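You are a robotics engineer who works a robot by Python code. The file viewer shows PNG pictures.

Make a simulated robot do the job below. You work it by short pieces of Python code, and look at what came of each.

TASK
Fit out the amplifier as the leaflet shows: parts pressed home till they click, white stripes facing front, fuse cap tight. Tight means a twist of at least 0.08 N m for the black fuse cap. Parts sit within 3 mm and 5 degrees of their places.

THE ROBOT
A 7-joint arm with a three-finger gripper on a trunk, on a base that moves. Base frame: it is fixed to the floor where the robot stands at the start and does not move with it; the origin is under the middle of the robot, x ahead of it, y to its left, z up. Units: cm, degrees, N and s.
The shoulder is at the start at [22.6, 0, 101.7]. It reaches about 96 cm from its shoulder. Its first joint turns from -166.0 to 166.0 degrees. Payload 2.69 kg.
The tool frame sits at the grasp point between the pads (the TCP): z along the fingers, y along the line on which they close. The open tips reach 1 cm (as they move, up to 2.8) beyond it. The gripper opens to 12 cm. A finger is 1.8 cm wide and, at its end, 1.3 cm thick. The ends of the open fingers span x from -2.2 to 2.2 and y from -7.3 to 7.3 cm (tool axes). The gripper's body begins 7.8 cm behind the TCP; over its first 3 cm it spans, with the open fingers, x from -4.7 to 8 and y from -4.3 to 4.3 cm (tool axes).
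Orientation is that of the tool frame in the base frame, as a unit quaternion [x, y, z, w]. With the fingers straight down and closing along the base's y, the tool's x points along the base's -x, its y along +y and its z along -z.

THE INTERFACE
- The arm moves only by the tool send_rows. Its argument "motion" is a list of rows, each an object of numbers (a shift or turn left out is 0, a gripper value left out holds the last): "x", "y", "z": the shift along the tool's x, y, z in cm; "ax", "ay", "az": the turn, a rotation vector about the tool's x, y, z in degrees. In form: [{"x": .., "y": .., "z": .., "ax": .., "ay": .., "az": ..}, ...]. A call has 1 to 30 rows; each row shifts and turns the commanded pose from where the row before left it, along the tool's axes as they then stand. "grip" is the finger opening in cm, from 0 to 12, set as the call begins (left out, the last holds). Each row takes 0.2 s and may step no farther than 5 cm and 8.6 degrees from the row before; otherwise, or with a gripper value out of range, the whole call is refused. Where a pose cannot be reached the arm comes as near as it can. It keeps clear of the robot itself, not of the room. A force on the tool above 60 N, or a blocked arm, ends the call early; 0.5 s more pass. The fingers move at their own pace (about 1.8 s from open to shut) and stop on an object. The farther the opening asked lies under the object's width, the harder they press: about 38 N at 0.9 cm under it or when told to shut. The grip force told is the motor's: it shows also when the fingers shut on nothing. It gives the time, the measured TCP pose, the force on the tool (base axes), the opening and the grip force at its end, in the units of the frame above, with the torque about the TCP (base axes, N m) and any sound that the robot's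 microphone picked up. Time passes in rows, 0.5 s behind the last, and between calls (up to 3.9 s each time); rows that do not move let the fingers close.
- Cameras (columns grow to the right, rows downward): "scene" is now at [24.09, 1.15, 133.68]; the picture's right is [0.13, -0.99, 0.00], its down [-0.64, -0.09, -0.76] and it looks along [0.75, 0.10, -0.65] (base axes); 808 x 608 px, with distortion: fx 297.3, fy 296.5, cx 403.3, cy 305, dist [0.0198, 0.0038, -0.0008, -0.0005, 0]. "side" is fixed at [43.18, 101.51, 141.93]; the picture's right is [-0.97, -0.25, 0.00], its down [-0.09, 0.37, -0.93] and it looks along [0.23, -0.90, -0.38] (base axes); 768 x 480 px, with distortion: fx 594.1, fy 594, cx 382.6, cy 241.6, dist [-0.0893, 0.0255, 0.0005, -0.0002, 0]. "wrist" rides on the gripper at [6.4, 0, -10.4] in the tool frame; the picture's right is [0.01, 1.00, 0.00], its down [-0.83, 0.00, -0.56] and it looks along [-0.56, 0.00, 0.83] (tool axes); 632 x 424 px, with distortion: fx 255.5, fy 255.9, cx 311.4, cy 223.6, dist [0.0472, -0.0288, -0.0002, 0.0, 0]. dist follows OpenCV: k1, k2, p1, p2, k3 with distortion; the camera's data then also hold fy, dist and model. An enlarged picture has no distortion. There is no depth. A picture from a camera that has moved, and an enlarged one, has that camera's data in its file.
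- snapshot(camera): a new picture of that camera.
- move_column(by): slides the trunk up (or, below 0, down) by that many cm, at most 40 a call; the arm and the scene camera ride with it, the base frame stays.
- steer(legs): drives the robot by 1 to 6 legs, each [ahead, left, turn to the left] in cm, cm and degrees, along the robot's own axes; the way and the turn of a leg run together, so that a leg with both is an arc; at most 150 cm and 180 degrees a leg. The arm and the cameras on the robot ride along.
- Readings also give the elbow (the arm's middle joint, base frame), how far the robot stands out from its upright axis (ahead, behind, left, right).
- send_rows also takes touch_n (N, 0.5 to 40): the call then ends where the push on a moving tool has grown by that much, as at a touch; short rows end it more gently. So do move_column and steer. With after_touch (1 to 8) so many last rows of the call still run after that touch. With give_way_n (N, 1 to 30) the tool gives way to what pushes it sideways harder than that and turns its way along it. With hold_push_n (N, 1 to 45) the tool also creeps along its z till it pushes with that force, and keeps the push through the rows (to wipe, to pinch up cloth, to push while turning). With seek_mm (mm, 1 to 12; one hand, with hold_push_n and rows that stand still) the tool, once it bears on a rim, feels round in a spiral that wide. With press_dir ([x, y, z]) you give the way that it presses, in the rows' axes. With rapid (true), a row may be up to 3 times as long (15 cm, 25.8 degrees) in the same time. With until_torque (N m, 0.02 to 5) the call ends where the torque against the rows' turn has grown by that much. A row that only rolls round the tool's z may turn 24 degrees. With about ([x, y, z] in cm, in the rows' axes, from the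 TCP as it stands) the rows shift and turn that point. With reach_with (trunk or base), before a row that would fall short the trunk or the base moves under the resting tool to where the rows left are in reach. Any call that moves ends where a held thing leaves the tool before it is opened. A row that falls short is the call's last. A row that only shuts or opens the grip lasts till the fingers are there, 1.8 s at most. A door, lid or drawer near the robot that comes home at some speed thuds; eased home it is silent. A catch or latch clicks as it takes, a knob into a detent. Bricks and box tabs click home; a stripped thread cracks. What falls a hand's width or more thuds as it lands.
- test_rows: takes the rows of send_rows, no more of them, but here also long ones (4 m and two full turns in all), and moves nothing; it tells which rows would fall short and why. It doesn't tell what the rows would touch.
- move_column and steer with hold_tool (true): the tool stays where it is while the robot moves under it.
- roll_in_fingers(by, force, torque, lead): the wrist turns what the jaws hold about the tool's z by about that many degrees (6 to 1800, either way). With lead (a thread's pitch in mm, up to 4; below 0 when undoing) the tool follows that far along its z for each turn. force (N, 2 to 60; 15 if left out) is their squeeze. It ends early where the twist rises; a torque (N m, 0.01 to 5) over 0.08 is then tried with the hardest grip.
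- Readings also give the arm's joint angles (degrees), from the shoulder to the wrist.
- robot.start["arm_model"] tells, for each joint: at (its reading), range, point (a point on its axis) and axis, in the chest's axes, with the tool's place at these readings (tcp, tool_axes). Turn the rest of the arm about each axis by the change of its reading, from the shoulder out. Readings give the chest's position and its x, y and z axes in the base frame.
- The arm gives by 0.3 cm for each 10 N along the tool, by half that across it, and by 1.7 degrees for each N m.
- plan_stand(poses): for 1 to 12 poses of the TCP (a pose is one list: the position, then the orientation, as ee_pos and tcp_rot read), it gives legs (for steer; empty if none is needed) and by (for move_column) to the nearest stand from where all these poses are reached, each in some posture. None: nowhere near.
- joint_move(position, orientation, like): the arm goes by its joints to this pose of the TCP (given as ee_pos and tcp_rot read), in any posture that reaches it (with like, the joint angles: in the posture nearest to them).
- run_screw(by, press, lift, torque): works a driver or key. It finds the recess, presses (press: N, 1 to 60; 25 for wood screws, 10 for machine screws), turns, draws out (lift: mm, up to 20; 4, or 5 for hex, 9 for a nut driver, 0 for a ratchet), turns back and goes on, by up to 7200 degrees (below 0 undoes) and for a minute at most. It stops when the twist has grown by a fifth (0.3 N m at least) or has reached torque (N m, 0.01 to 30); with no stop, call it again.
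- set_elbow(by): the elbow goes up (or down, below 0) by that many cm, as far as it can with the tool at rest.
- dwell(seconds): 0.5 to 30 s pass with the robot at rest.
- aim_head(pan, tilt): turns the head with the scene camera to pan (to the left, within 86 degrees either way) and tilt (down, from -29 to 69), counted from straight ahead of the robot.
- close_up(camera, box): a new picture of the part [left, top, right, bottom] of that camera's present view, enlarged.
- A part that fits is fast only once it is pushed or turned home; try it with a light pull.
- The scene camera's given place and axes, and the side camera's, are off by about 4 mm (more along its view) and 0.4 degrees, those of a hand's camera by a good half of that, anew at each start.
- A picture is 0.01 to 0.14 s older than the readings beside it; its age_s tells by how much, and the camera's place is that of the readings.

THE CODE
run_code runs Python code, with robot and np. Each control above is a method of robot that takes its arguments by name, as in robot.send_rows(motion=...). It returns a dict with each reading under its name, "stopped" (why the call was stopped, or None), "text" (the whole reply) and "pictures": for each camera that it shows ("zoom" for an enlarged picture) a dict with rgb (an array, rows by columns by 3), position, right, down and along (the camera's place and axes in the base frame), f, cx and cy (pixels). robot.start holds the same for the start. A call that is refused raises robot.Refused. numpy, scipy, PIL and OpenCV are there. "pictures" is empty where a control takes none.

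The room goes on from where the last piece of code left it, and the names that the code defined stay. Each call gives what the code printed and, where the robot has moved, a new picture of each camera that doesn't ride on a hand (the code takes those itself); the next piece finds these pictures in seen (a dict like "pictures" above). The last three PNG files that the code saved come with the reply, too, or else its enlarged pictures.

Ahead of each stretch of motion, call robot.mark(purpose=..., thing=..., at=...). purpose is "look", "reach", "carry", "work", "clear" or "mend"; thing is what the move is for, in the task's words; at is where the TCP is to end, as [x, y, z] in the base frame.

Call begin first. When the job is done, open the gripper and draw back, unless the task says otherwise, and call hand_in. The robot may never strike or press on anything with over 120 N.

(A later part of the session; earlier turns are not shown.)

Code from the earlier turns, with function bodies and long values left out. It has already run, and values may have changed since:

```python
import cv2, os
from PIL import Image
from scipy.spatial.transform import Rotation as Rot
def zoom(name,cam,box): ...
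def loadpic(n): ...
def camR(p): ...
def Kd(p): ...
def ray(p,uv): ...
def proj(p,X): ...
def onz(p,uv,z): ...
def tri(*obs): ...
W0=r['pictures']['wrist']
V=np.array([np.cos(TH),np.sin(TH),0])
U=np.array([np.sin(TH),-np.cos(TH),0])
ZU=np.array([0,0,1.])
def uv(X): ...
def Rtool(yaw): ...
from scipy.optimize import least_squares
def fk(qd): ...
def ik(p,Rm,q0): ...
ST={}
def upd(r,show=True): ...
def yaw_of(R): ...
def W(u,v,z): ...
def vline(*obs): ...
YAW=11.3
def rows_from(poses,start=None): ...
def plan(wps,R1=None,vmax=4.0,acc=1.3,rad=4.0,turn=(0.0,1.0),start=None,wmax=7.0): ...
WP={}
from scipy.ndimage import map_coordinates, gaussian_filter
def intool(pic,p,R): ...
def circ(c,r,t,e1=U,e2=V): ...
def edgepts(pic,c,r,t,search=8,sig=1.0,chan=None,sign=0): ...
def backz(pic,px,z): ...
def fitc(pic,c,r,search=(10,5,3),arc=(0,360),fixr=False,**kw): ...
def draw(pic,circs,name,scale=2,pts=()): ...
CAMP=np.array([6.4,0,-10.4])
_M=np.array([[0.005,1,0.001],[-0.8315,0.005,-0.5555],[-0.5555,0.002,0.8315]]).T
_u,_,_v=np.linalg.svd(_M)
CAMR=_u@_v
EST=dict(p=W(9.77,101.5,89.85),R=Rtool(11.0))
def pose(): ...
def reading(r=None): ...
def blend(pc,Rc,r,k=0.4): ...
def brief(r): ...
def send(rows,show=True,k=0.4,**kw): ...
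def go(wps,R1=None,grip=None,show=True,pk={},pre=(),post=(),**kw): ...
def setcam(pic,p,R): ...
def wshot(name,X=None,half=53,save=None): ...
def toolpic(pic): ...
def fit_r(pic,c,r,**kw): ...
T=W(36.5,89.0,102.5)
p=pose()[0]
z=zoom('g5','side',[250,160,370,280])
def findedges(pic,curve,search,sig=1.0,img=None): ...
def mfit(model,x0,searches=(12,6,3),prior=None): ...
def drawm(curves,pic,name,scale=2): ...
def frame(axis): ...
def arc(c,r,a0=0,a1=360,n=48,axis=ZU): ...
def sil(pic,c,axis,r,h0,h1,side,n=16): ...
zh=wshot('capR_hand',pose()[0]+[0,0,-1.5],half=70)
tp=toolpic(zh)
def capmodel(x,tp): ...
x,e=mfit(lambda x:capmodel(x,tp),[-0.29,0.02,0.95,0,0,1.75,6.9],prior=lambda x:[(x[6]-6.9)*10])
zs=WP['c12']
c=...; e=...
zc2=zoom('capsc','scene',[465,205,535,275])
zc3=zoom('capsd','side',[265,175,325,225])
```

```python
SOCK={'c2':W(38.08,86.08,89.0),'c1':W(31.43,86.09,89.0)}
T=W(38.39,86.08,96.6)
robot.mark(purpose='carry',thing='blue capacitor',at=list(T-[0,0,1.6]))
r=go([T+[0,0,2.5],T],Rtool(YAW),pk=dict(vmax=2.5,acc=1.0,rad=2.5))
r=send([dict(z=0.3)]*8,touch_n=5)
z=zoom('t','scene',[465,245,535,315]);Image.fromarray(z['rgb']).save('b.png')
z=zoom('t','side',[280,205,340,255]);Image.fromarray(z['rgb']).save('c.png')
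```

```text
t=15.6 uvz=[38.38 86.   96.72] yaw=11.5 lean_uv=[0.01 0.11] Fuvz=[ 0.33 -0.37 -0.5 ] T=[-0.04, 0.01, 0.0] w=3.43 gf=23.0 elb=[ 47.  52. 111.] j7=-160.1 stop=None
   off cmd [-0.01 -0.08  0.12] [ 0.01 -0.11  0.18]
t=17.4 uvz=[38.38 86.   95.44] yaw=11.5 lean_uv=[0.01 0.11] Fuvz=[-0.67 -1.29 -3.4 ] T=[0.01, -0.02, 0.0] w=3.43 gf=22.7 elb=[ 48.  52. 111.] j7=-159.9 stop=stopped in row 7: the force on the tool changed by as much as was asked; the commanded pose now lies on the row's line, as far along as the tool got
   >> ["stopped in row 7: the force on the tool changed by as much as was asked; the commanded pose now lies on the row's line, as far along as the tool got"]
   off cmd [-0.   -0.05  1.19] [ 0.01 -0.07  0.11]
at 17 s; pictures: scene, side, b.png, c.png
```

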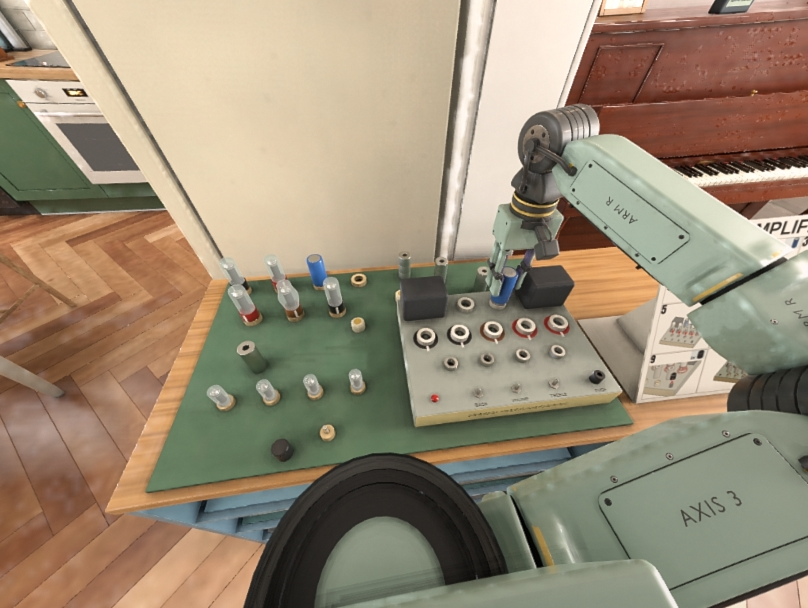

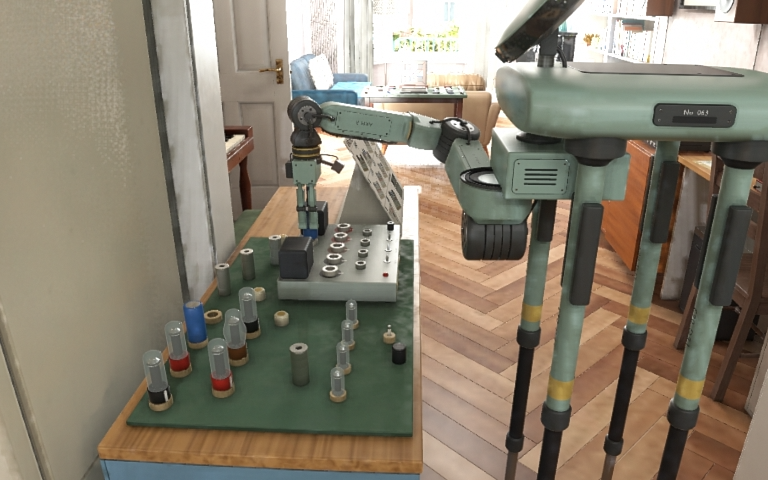

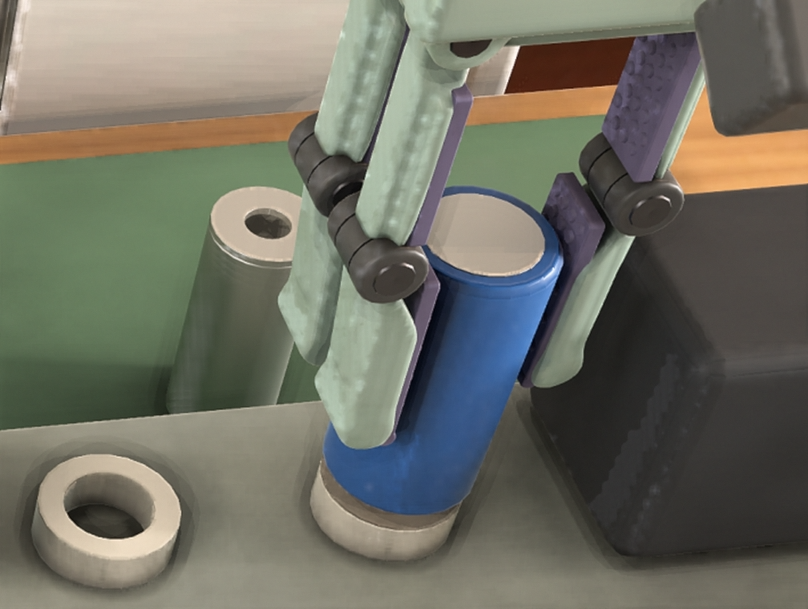

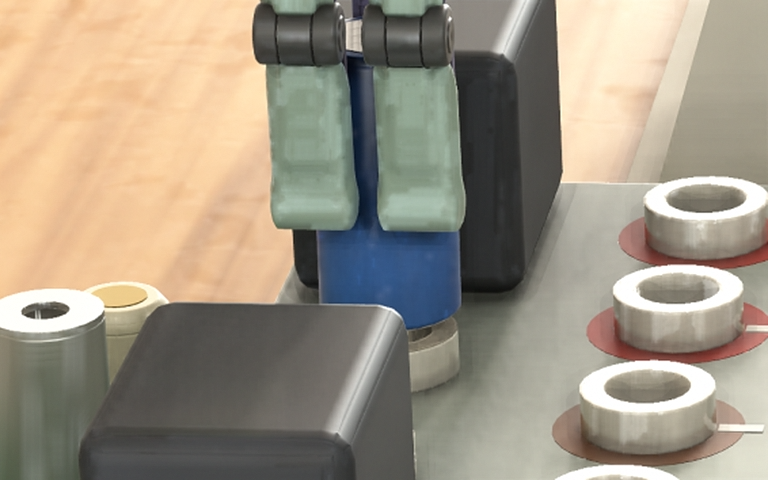

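```python
robot.mark(purpose='work',thing='blue capacitor',at=list(T-[0,0,1.7]))
r=send([{}]*8,hold_push_n=20);print(r['text'])
z=zoom('t','scene',[465,245,535,315]);Image.fromarray(z['rgb']).save('b.png')
z=zoom('t','side',[280,205,340,255]);Image.fromarray(z['rgb']).save('c.png')
```

```text
t=19.2 uvz=[38.35 86.09 94.78] yaw=11.5 lean_uv=[0.06 0.57] Fuvz=[ 0.8   0.45 18.5 ] T=[0.04, -0.02, 0.01] w=3.43 gf=22.9 elb=[ 47.  52. 110.] j7=-159.7 stop=None
   >> ['mean force: [0.47, 0.11, 12.79]', 'heard: snap']
   off cmd [-0.03  0.1  -0.66] [ 0.05 -0.46 -0.  ]
time_s: 19.2
ee_pos: [91.94, -20.74, 94.78]
tcp_rot: [-0.1, 0.995, 0.0, 0.005]
contact_force: [0.6, -0.7, 18.5]
mean force: [0.47, 0.11, 12.79]
torque: [0.04, -0.02, 0.01]
grip_width: 3.43
grasp_force: 22.9
joint angles: [88.0, 102.1, -74.7, 104.7, -74.5, 101.0, -159.7]
elbow: [60.35, -36.35, 110.06]
joints allow a turn about the tool's z of: [100.0, -10.0]
trunk travel left (down, up): [-59.5, 1.8]
robot x, y, heading: [26.41, -7.91, 11.8]
stands out: [66.1, 30.6, 30.6, 41.6]
chest position: [38.74, -5.17, 101.93]
chest axes: [[0.9786, 0.2058, 0.0012], [-0.2058, 0.9786, -0.0005], [-0.0012, 0.0002, 1.0]]
head pan, tilt: [-8.0, 47.9]
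heard: snap
at 19 s; pictures: scene, side, b.png, c.png
```

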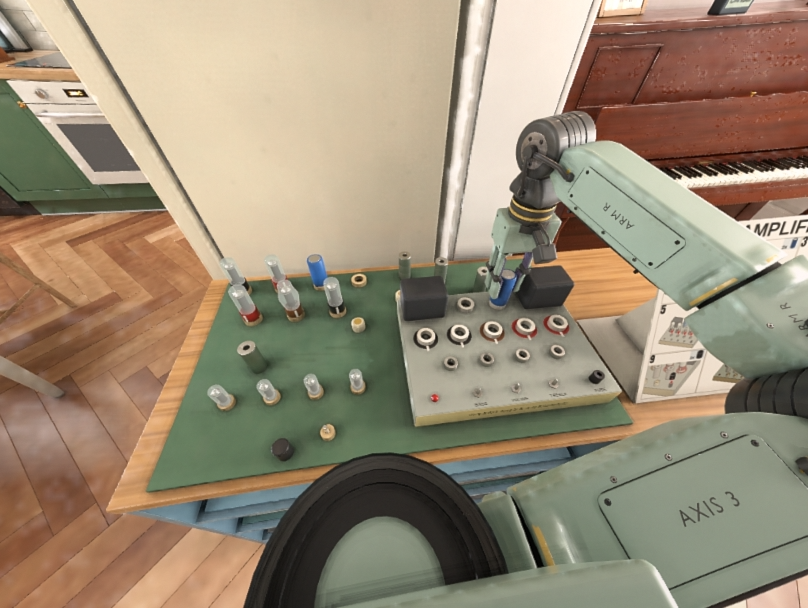

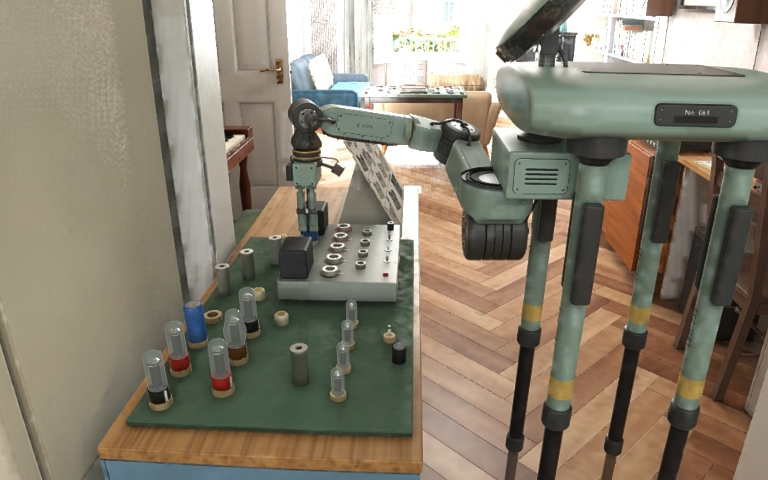

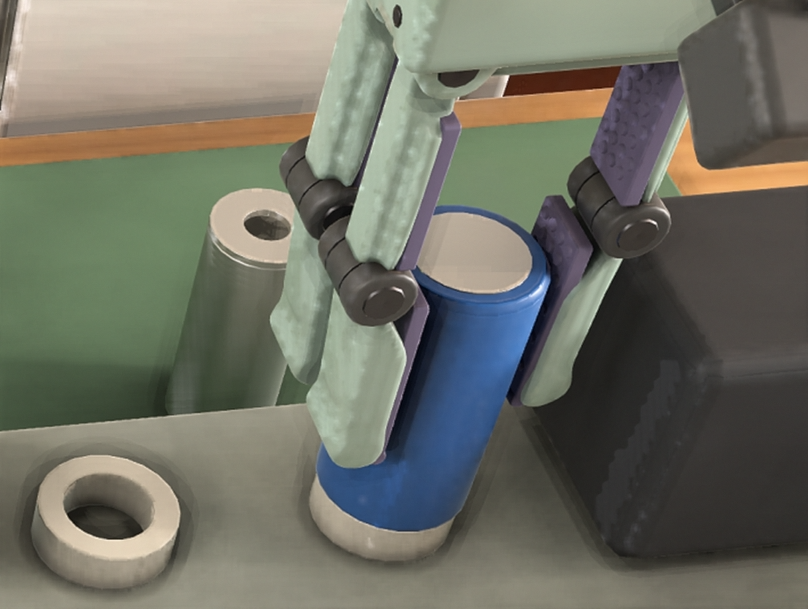

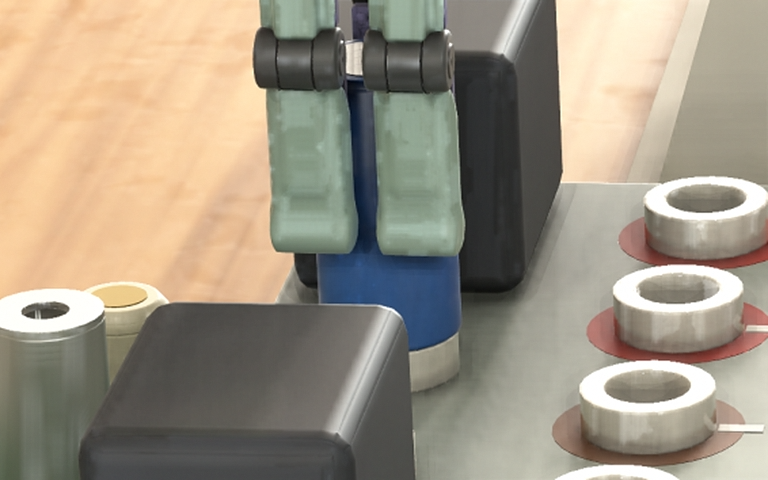

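```python
r=send([dict(z=-0.38),dict(z=-0.34),{},{}])
```

```text
t=20.1 uvz=[38.37 86.1  94.77] yaw=11.4 lean_uv=[0.02 0.23] Fuvz=[0.96 3.79 2.1 ] T=[0.04, -0.05, 0.0] w=3.43 gf=22.0 elb=[ 48.  52. 110.] j7=-159.7 stop=None
   >> ['mean force: [2.69, 0.51, 2.01]']
   off cmd [ 0.01  0.02 -0.73] [-0.03  0.34 -0.11]
at 20 s; pictures: scene, side
```

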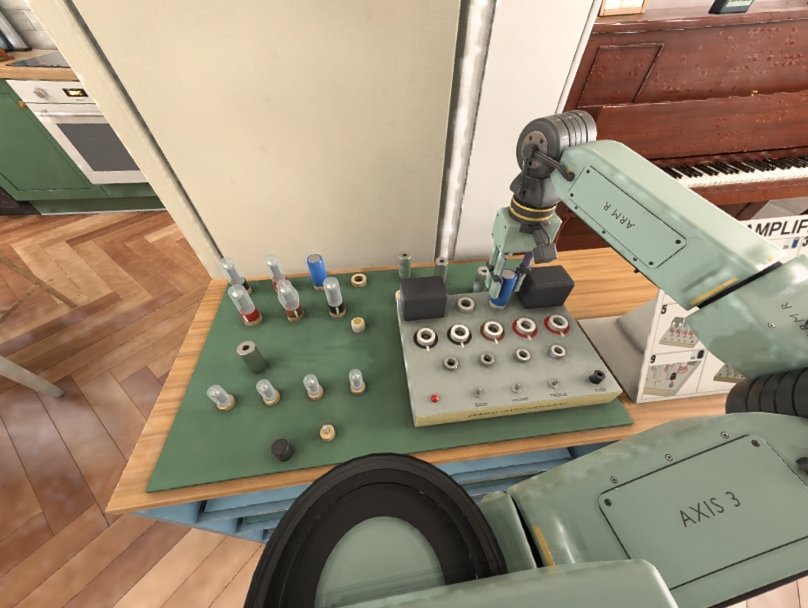

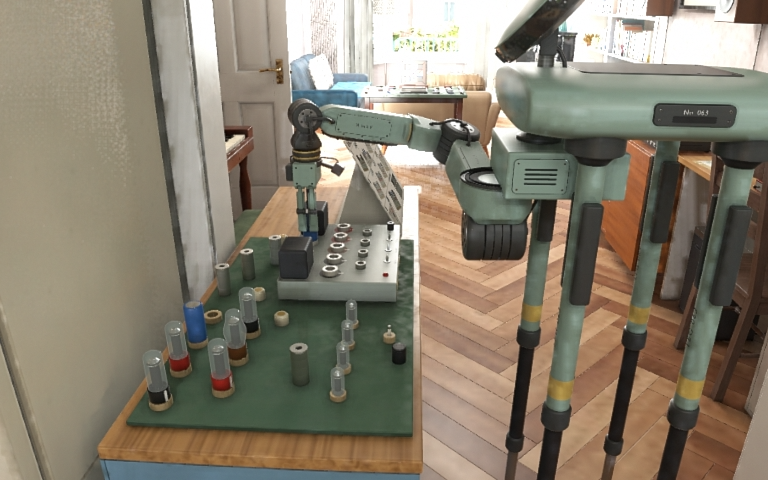

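```python
z0=ST['ee_pos'][2]
r=send([dict(z=-0.28),{},{}])
if r['mean force'][2]<-2.5 and r['ee_pos'][2]-z0<0.2:
    p=pose()[0]
    robot.mark(purpose='clear',thing='blue capacitor',at=list(p))
    r=send([{}],grip=5.3)
    T=W(1.06,101.52,89.9)
    robot.mark(purpose='reach',thing='second blue capacitor',at=list(T))
    r=go([p+[0,0,8],T+[0,0,10],T+[0,0,5]],Rtool(YAW),pk=dict(rad=[3.5,4.5]))
    z=wshot('capL_z2',W(0.8,101.5,89.5),half=80,save='a.png')
    c,r1,e=fitc(z,W(0.8,101.5,90.85),1.295,search=(20,10,4));print(uv(c),r1,e)
```

```text
t=20.8 uvz=[38.37 86.1  94.77] yaw=11.4 lean_uv=[0.02 0.23] Fuvz=[ 0.35  2.78 -5.4 ] T=[0.03, -0.16, -0.02] w=3.43 gf=22.0 elb=[ 48.  52. 110.] j7=-159.6 stop=None
   >> ['mean force: [2.3, 0.36, -4.5]']
   off cmd [ 0.    0.   -0.28] [0. 0. 0.]
t=22.0 uvz=[38.37 86.11 94.79] yaw=11.4 lean_uv=[0.02 0.23] Fuvz=[ 0.12  0.59 -1.5 ] T=[0.0, 0.02, -0.01] w=5.34 gf=0.0 elb=[ 48.  52. 110.] j7=-159.7 stop=None
   >> ['mean force: [-0.2, 0.23, -1.13]']
   off cmd [ 0.    0.01 -0.15] [ 0. -0. -0.]
t=25.5 uvz=[  1.18 101.69  94.67] yaw=11.4 lean_uv=[ 0.22 -0.14] Fuvz=[-0.39  0.59 -0.6 ] T=[0.0, 0.0, 0.02] w=5.34 gf=0.1 elb=[ 28.  77. 114.] j7=-127.3 stop=None
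   off cmd [ 0.12  0.17 -0.23] [-0.24  0.09  0.06]
[  0.55 101.55  90.85] 1.308856259824256 0.003531892785451296
at 26 s; pictures: scene, side, a.png
```

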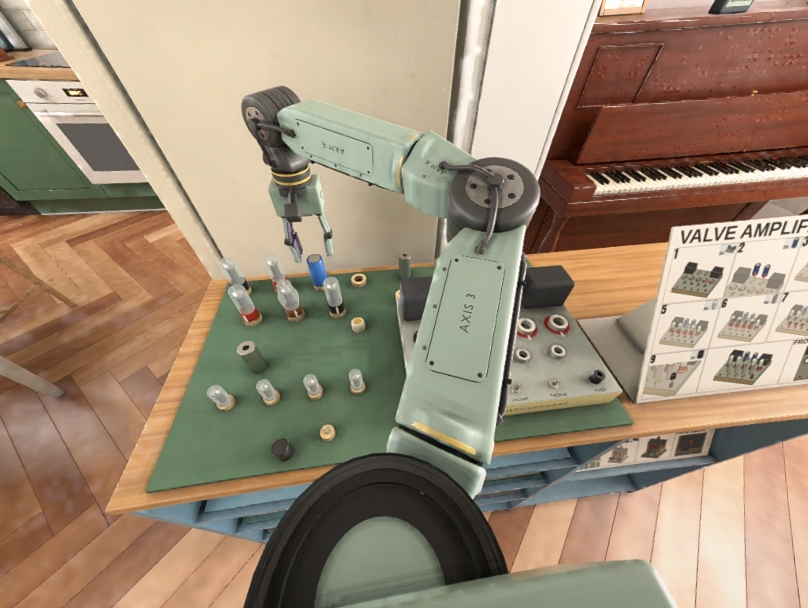

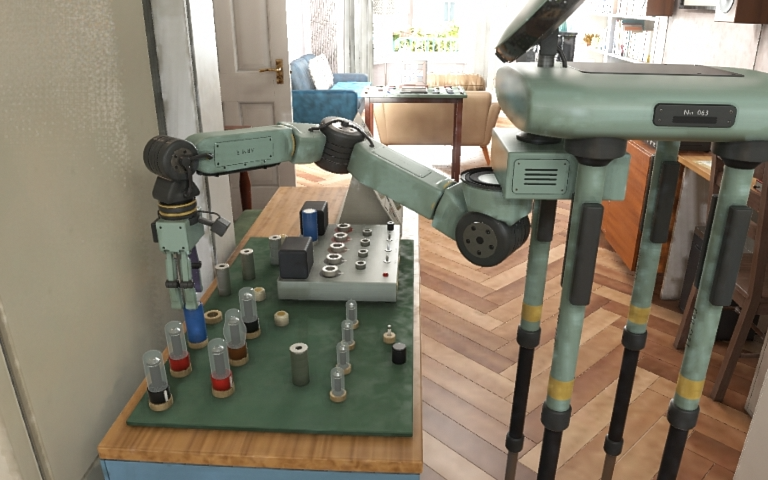

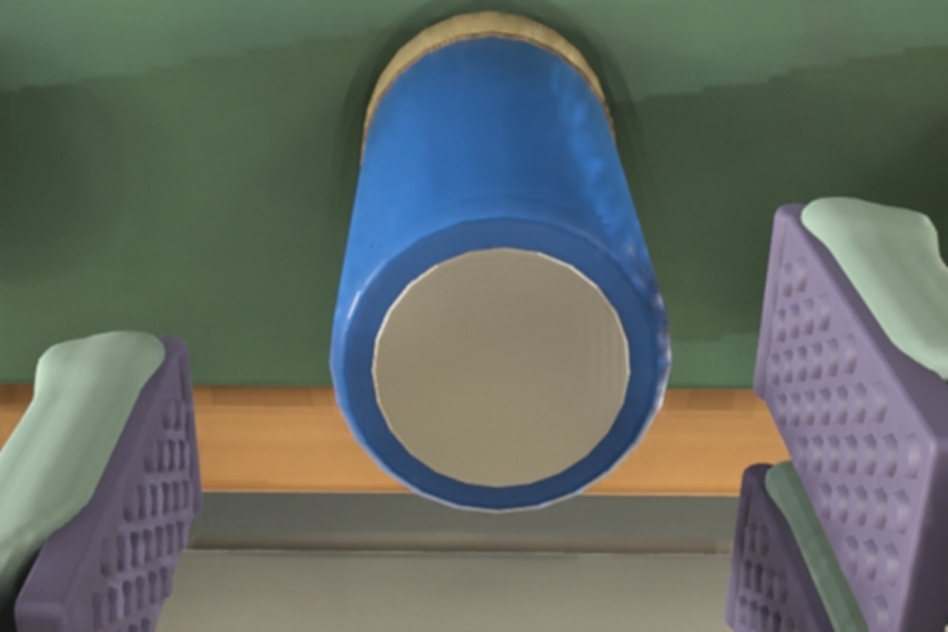

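```python
OFF=-0.29  # where the camera sees the middle of the grip, along u
c,e=fit_r(z,c,1.295,search=(4,3));print(uv(c))
T=c-OFF*U-[0,0,0.95]
robot.mark(purpose='reach',thing='second blue capacitor',at=list(T))
r=go([T],Rtool(YAW),pk=dict(vmax=2.5,acc=1.0))
r=send([{}],grip=2.7)
p=pose()[0]
T=W(31.7,88.3,101.5)
robot.mark(purpose='carry',thing='second blue capacitor',at=list(T))
r=go([p+[0,0,13],W(24,95,103),T],Rtool(YAW),pk=dict(rad=[8,4]))
zs=wshot('c1b',SOCK['c1'],half=60,save='b.png')
c,r1,e=fitc(zs,SOCK['c1'],1.015,search=(14,6,3));print('c1',uv(c),r1,e)
zh=wshot('capL_hand',pose()[0]+[0,0,-2.2],half=95);tp=toolpic(zh)
x,e=mfit(lambda x:capmodel(x,tp),[-0.29,0.02,0.95,0,0,1.74,6.9],prior=lambda x:[(x[6]-6.9)*10]);print(x,np.degrees(x[3:5]),e)
drawm(capmodel(x,tp),tp,'a.png');draw(zs,[(c,r1)],'b.png')
```

```text
[  0.56 101.49  91.  ]
t=26.8 uvz=[  1.06 101.43  90.06] yaw=11.4 lean_uv=[ 0.1  -0.13] Fuvz=[-0.33 -0.65 -0.2 ] T=[-0.01, 0.01, -0.01] w=5.34 gf=0.1 elb=[ 28.  78. 112.] j7=-125.6 stop=None
   off cmd [ 0.21 -0.06  0.01] [-0.13  0.1   0.06]
t=28.2 uvz=[  1.05 101.43  90.06] yaw=11.4 lean_uv=[ 0.1  -0.13] Fuvz=[-0.04 -0.2  -0.2 ] T=[0.02, 0.01, 0.03] w=3.42 gf=21.9 elb=[ 28.  78. 112.] j7=-125.6 stop=None
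   >> ['mean force: [-0.01, 0.18, -0.02]']
   off cmd [ 0.11 -0.03  0.01] [-0.08  0.06  0.04]
t=31.4 uvz=[ 31.68  88.14 101.75] yaw=11.4 lean_uv=[ 0.1  -0.13] Fuvz=[ 0.47  0.82 -0.1 ] T=[0.01, 0.0, -0.01] w=3.42 gf=22.8 elb=[ 45.  56. 114.] j7=-151.7 stop=None
   off cmd [-0.02 -0.16  0.25] [-0.13  0.1   0.06]
c1 [31.33 86.23 89.  ] 1.0290819180201511 0.0034573023743045272
[-0.27  0.06  0.81  0.    0.    1.72  6.91] [0.14 0.2 ] 0.34585154147066355
at 31 s; pictures: scene, side, a.png, b.png
```

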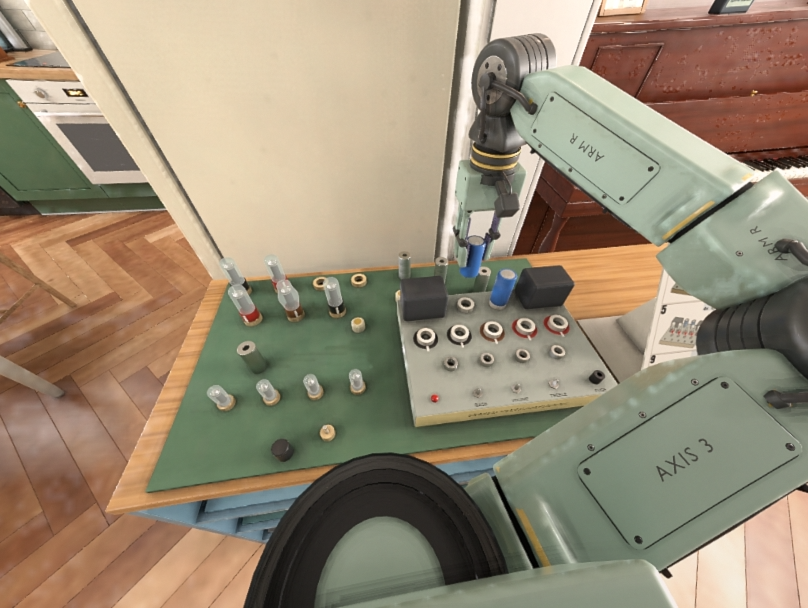

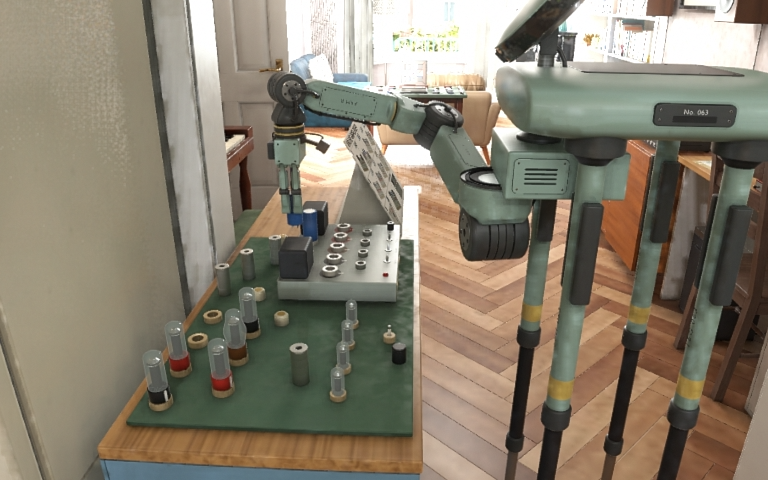

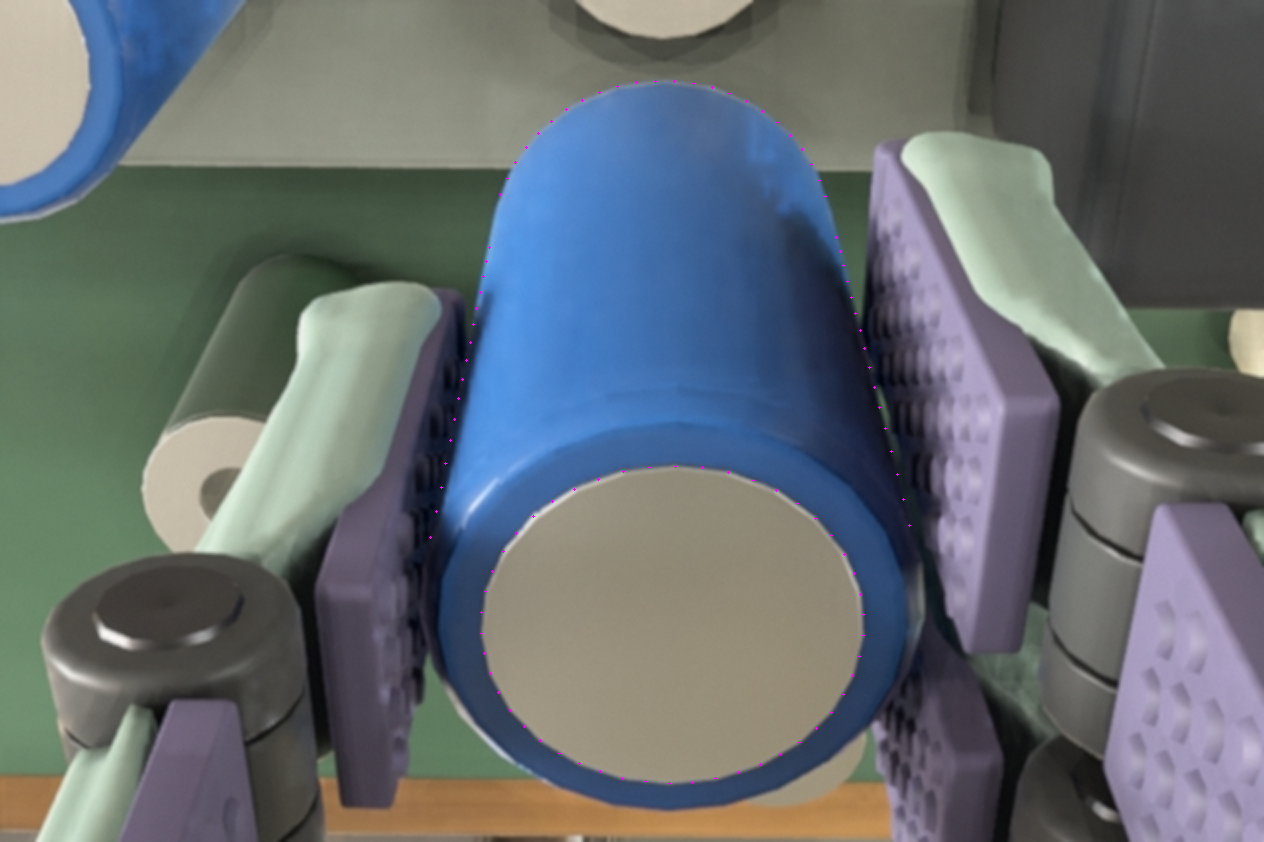

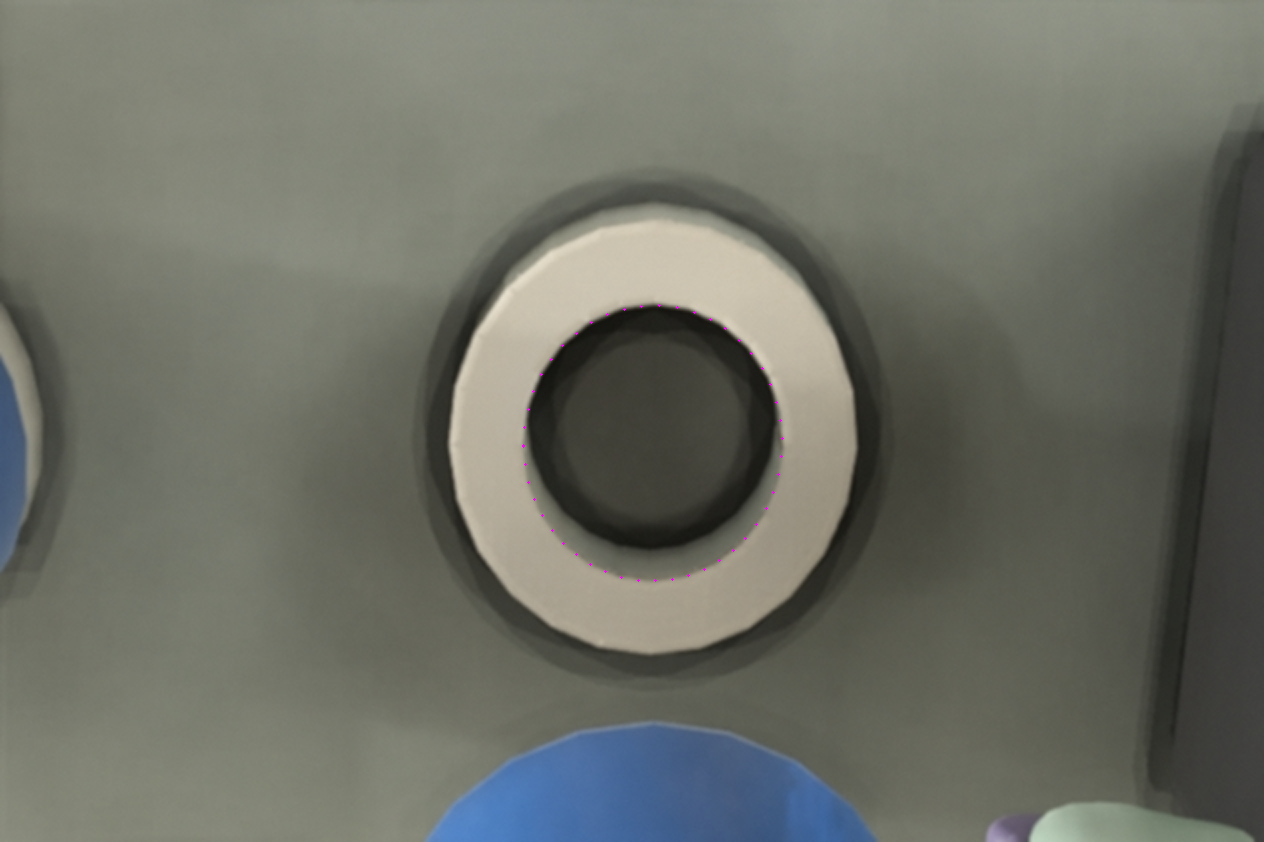

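```python
def heard(r): return [l for l in r['text'].split('\n') if l.startswith('heard')]
def press(thing,depth,force=18,step=0.25):
    p=pose()[0];robot.mark(purpose='work',thing=thing,at=list(p-[0,0,depth]))
    n=int(np.ceil((depth+force/23+0.4)/step))
    return send([dict(z=step)]*n,touch_n=force)
def pull(want=4.5):
    F=ST['contact_force'][2];z0=ST['ee_pos'][2]
    d=max((F+want)/23,0.05)
    r=send([dict(z=-d/2),dict(z=-d/2),{},{}])
    ok=r['mean force'][2]<-0.5*want and r['ee_pos'][2]-z0<0.2
    print('pull',r['mean force'][2],'rose',round(r['ee_pos'][2]-z0,2),'holds',ok);return ok
T=W(31.62,86.16,96.7)
robot.mark(purpose='carry',thing='second blue capacitor',at=list(T))
r=go([T+[0,0,2.2],T],Rtool(YAW),pk=dict(vmax=2.5,acc=1.0,rad=2.5))
r=press('second blue capacitor',1.6)
if heard(r): pull()
z=zoom('t','scene',[435,245,505,315]);Image.fromarray(z['rgb']).save('b.png')
```

```text
t=32.7 uvz=[31.31 86.17 96.69] yaw=11.4 lean_uv=[ 0.1  -0.13] Fuvz=[ 0.86 -0.27 -1.1 ] T=[-0.02, -0.03, -0.02] w=3.42 gf=22.2 elb=[ 46.  54. 112.] j7=-149.5 stop=None
   off cmd [-0.31  0.01 -0.01] [-0.13  0.1   0.06]
t=35.4 uvz=[31.6  86.04 95.09] yaw=11.4 lean_uv=[0.35 0.08] Fuvz=[ 0.88 -0.18 -0.3 ] T=[0.03, -0.04, -0.01] w=3.43 gf=22.5 elb=[ 46.  54. 112.] j7=-149.1 stop=stopped in row 11: the force on the tool changed by as much as was asked; the commanded pose now lies on the row's line, as far along as the tool got
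   >> ['heard: snap', "stopped in row 11: the force on the tool changed by as much as was asked; the commanded pose now lies on the row's line, as far along as the tool got"]
   off cmd [ 0.1  -0.12  1.39] [-0.28 -0.19  0.04]
t=36.2 uvz=[31.61 86.07 95.1 ] yaw=11.4 lean_uv=[ 0.11 -0.01] Fuvz=[ 2.43 -1.1  -3.  ] T=[-0.12, 0.01, 0.01] w=3.43 gf=21.9 elb=[ 47.  54. 111.] j7=-149.1 stop=None
   >> ['mean force: [0.21, -2.38, -2.51]']
   off cmd [ 0.01  0.03 -0.17] [ 0.22  0.14 -0.  ]
pull -2.51 rose 0.01 holds True
at 36 s; pictures: scene, side, b.png
```

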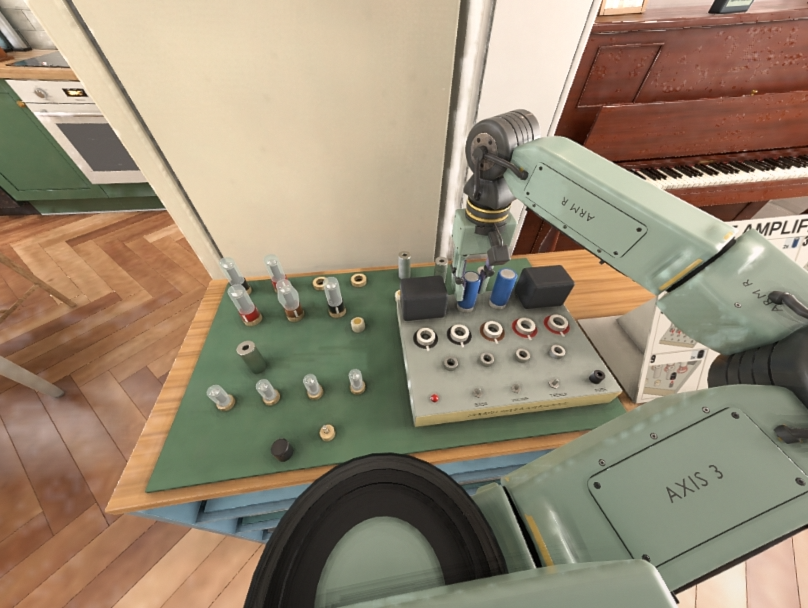

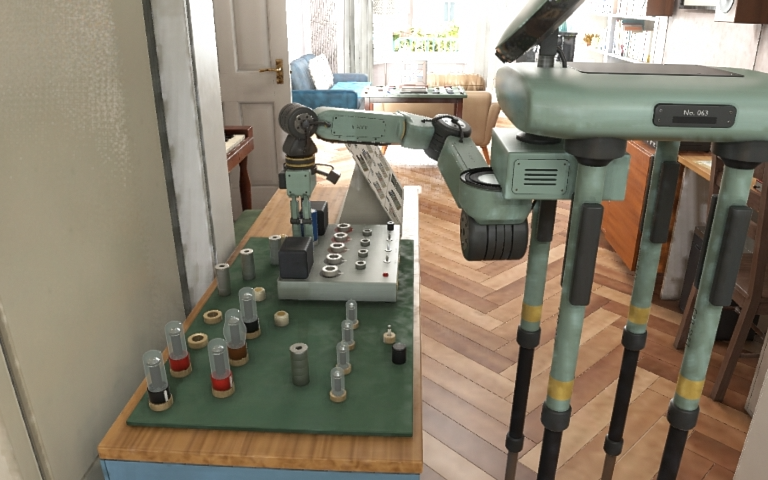

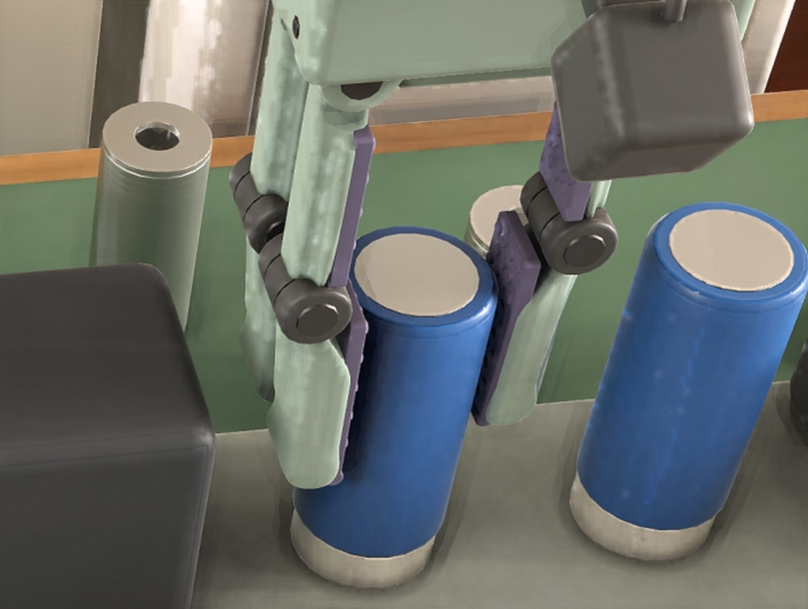

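```python
za=zoom('v_sc1','scene',[215,250,305,330]);zb=zoom('v_sc2','scene',[270,255,360,335]);zc=zoom('v_sd','side',[135,280,275,420])
for z_,n in ((za,'a'),(zb,'b'),(zc,'c')): Image.fromarray(cv2.resize(z_['rgb'],None,fx=1.5,fy=1.5,interpolation=cv2.INTER_CUBIC)).save(n+'.png')
```

```text
at 36 s; pictures: a.png, b.png, c.png
```

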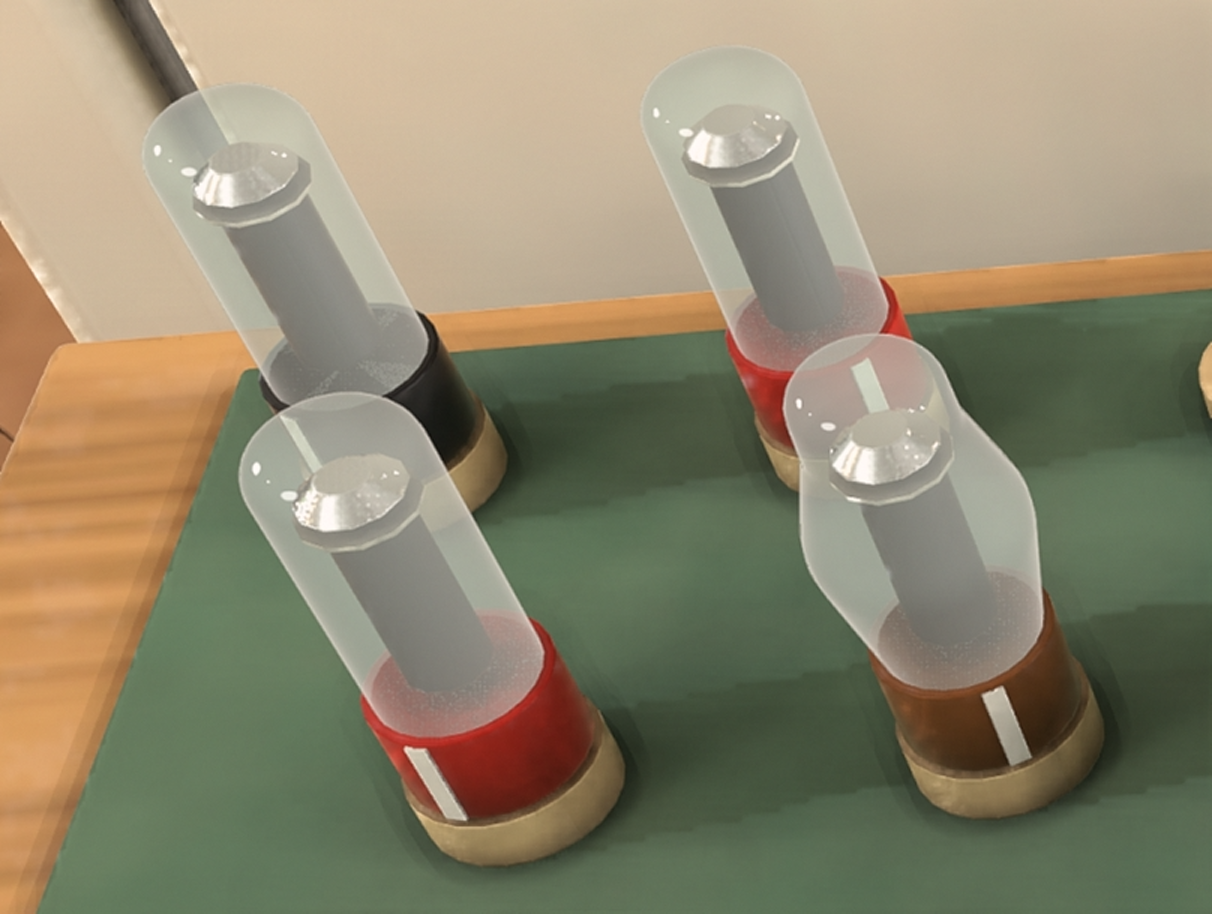

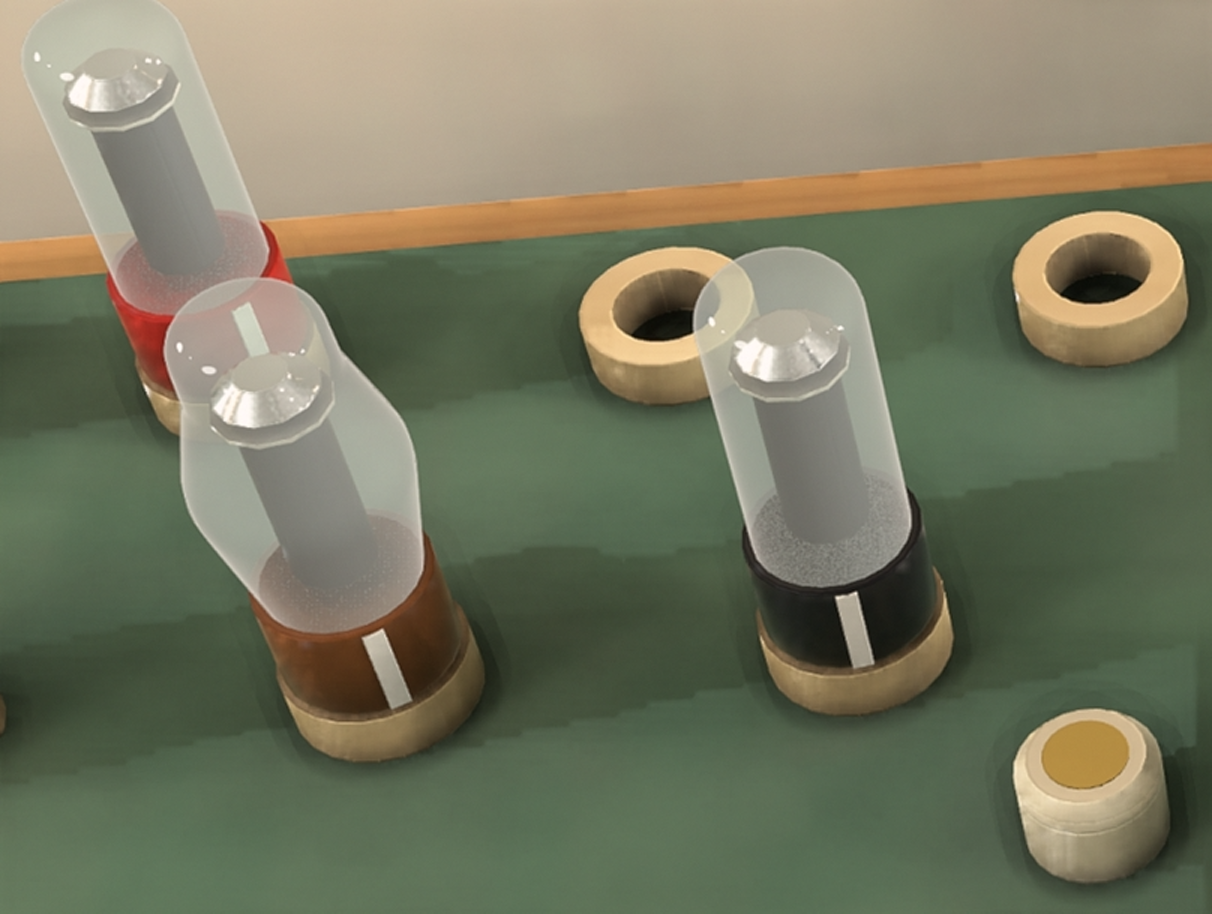

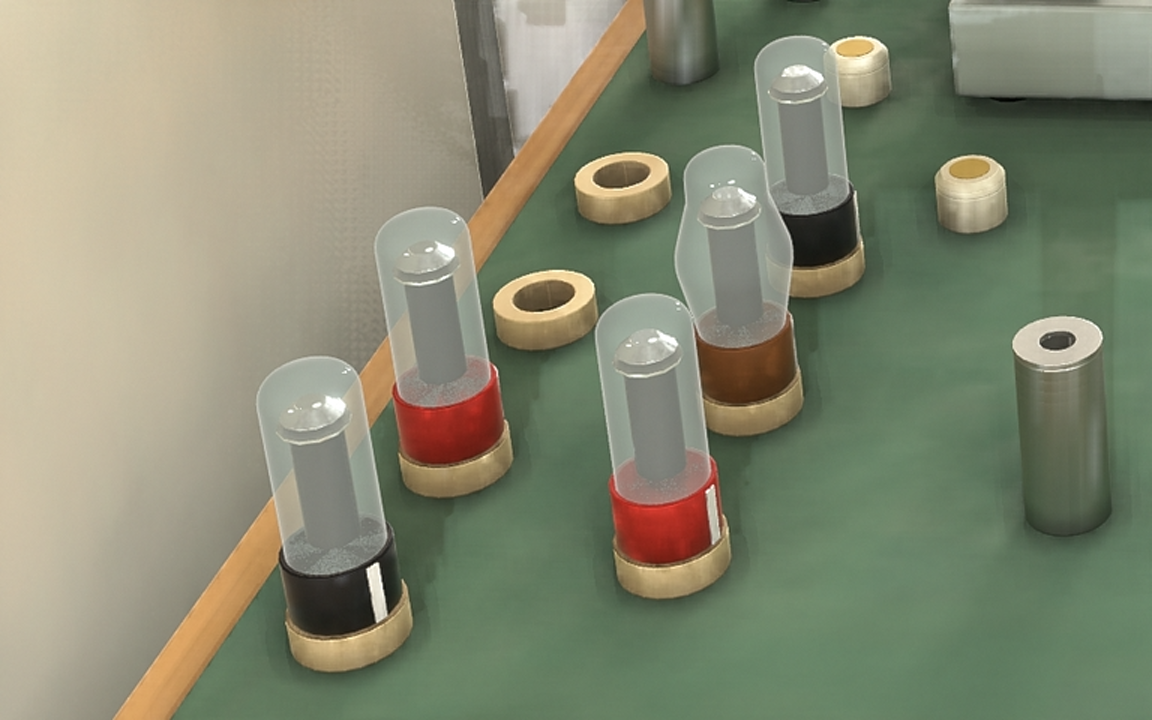

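```python
def az(pic,px,s=1.5):
    o,v=ray(pic,(np.array(px)+.5)/s-.5);return np.arctan2(v@U,v@V)
def stripe(pic,l,r_,st,s=1.5):
    a,b,c=az(pic,l,s),az(pic,r_,s),az(pic,st,s);m=(a+b)/2;h=abs(b-a)/2
    return np.degrees(-m+np.arcsin((c-m)/h)-(c-m))   # >0: turned to the right as seen from the front (anticlockwise from above)
print('red1',stripe(za,(362,708),(552,640),(415,750)),stripe(zc,(610,485),(718,465),(711,490)))
print('brown',stripe(zb,(252,602),(432,545),(374,633)))
print('black2',stripe(zb,(744,550),(920,510),(846,596)))
print('red2',stripe(za,(727,342),(894,292),(860,363)))
print('black1',stripe(za,(260,385),(436,330),(288,420)),stripe(zc,(280,555),(393,530),(373,566)))
def profile(pic,c,px,s=1.5):
    o,v=ray(pic,(np.array(px)+.5)/s-.5);t=((c-o)[:2]@v[:2])/(v[:2]@v[:2]);X=o+t*v;return np.linalg.norm((X-c)[:2]).round(2),X[2].round(2)
X,e=tri((zb,np.array((265,376))/1.5),(zc,np.array((730,194))/1.5));print('brown getter',uv(X),e)
for px in [(686,165),(684,185),(683,205),(678,240),(675,262),(685,300),(696,328),(702,390),(763,165),(768,192),(787,225),(793,250),(790,305),(794,320)]: print(px,profile(zc,X,px))
X2,e=tri((za,np.array((350,475))/1.5),(zc,np.array((648,338))/1.5));print('red1 getter',uv(X2),e)
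for px in [(596,325),(603,410),(610,485),(617,550),(617,575),(692,315),(709,455),(718,470),(731,540)]: print(px,profile(zc,X2,px))
for k,(pa,a,b) in {'black1':(za,(245,158),(317,403)),'red2':(za,(737,120),(427,247)),'black2':(zb,(787,328),(800,70))}.items():
    print(k,uv(tri((pa,np.array(a)/1.5),(zc,np.array(b)/1.5))[0]))
```

```text
red1 -18.22174480213211 -14.831195441440022
brown 25.28722328511553
black2 9.374632926821969
red2 40.16017427601452
black1 -37.570505030943146 -29.39129801908427
brown getter [-3.97 92.48 91.26] [0.02443325850317491, 0.024433258503159805]
(686, 165) (np.float64(1.35), np.float64(92.63))
(684, 185) (np.float64(1.49), np.float64(91.88))
(683, 205) (np.float64(1.59), np.float64(91.13))
(678, 240) (np.float64(1.89), np.float64(89.82))
(675, 262) (np.float64(2.07), np.float64(88.99))
(685, 300) (np.float64(1.89), np.float64(87.44))
(696, 328) (np.float64(1.64), np.float64(86.27))
(702, 390) (np.float64(1.68), np.float64(83.76))
(763, 165) (np.float64(1.16), np.float64(92.24))
(768, 192) (np.float64(1.23), np.float64(91.18))
(787, 225) (np.float64(1.75), np.float64(89.81))
(793, 250) (np.float64(1.86), np.float64(88.8))
(790, 305) (np.float64(1.58), np.float64(86.64))
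(794, 320) (np.float64(1.66), np.float64(86.02))
red1 getter [-12.91  92.52  91.25] [0.03100900173739877, 0.03100900173742441]
(596, 325) (np.float64(1.47), np.float64(92.01))
(603, 410) (np.float64(1.6), np.float64(88.93))
(610, 485) (np.float64(1.69), np.float64(86.14))
(617, 550) (np.float64(1.73), np.float64(83.67))
(617, 575) (np.float64(1.84), np.float64(82.73))
(692, 315) (np.float64(1.41), np.float64(91.81))
(709, 455) (np.float64(1.43), np.float64(86.6))
(718, 470) (np.float64(1.65), np.float64(85.99))
(731, 540) (np.float64(1.8), np.float64(83.25))
black1 [-16.87 101.45  91.21]
red2 [ -7.9  101.49  91.24]
black2 [ 4.99 92.45 91.34]
at 36 s; pictures: none, as the robot has not moved
```

```python
def release(thing,w):
    p=pose()[0];robot.mark(purpose='clear',thing=thing,at=list(p))
    return send([{}],grip=w)
release('second blue capacitor',5.5)
p=pose()[0]
brown=W(-4.1,92.5,92.9)
T=brown-OFF*U+[0,0,4.3]
robot.mark(purpose='reach',thing='brown valve',at=list(T))
r=go([p+[0,0,8],T+[0,0,4.5],T],Rtool(YAW+25),pk=dict(rad=[3.5,4],turn=(0.2,0.95)))
z=wshot('brown_h',brown-[0,0,5],half=80,save='a.png')
```

```text
t=37.0 uvz=[31.31 86.02 94.99] yaw=11.4 lean_uv=[-0.23  0.02] Fuvz=[-0.25  0.25 -1.1 ] T=[0.01, 0.01, 0.0] w=5.5 gf=0.1 elb=[ 47.  54. 111.] j7=-149.2 stop=None
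   >> ['mean force: [-0.13, -0.77, -0.82]']
   off cmd [-0.29 -0.03 -0.21] [0.47 0.12 0.  ]
t=40.4 uvz=[-3.83 92.61 97.25] yaw=36.0 lean_uv=[-0.1  -0.13] Fuvz=[-0.55  0.31  1.  ] T=[0.02, 0.02, 0.01] w=5.5 gf=0.0 elb=[ 28.  77. 115.] j7=-135.9 stop=None
   off cmd [-0.02  0.11  0.05] [ 0.07  0.14 -0.3 ]
at 40 s; pictures: scene, side, a.png
```

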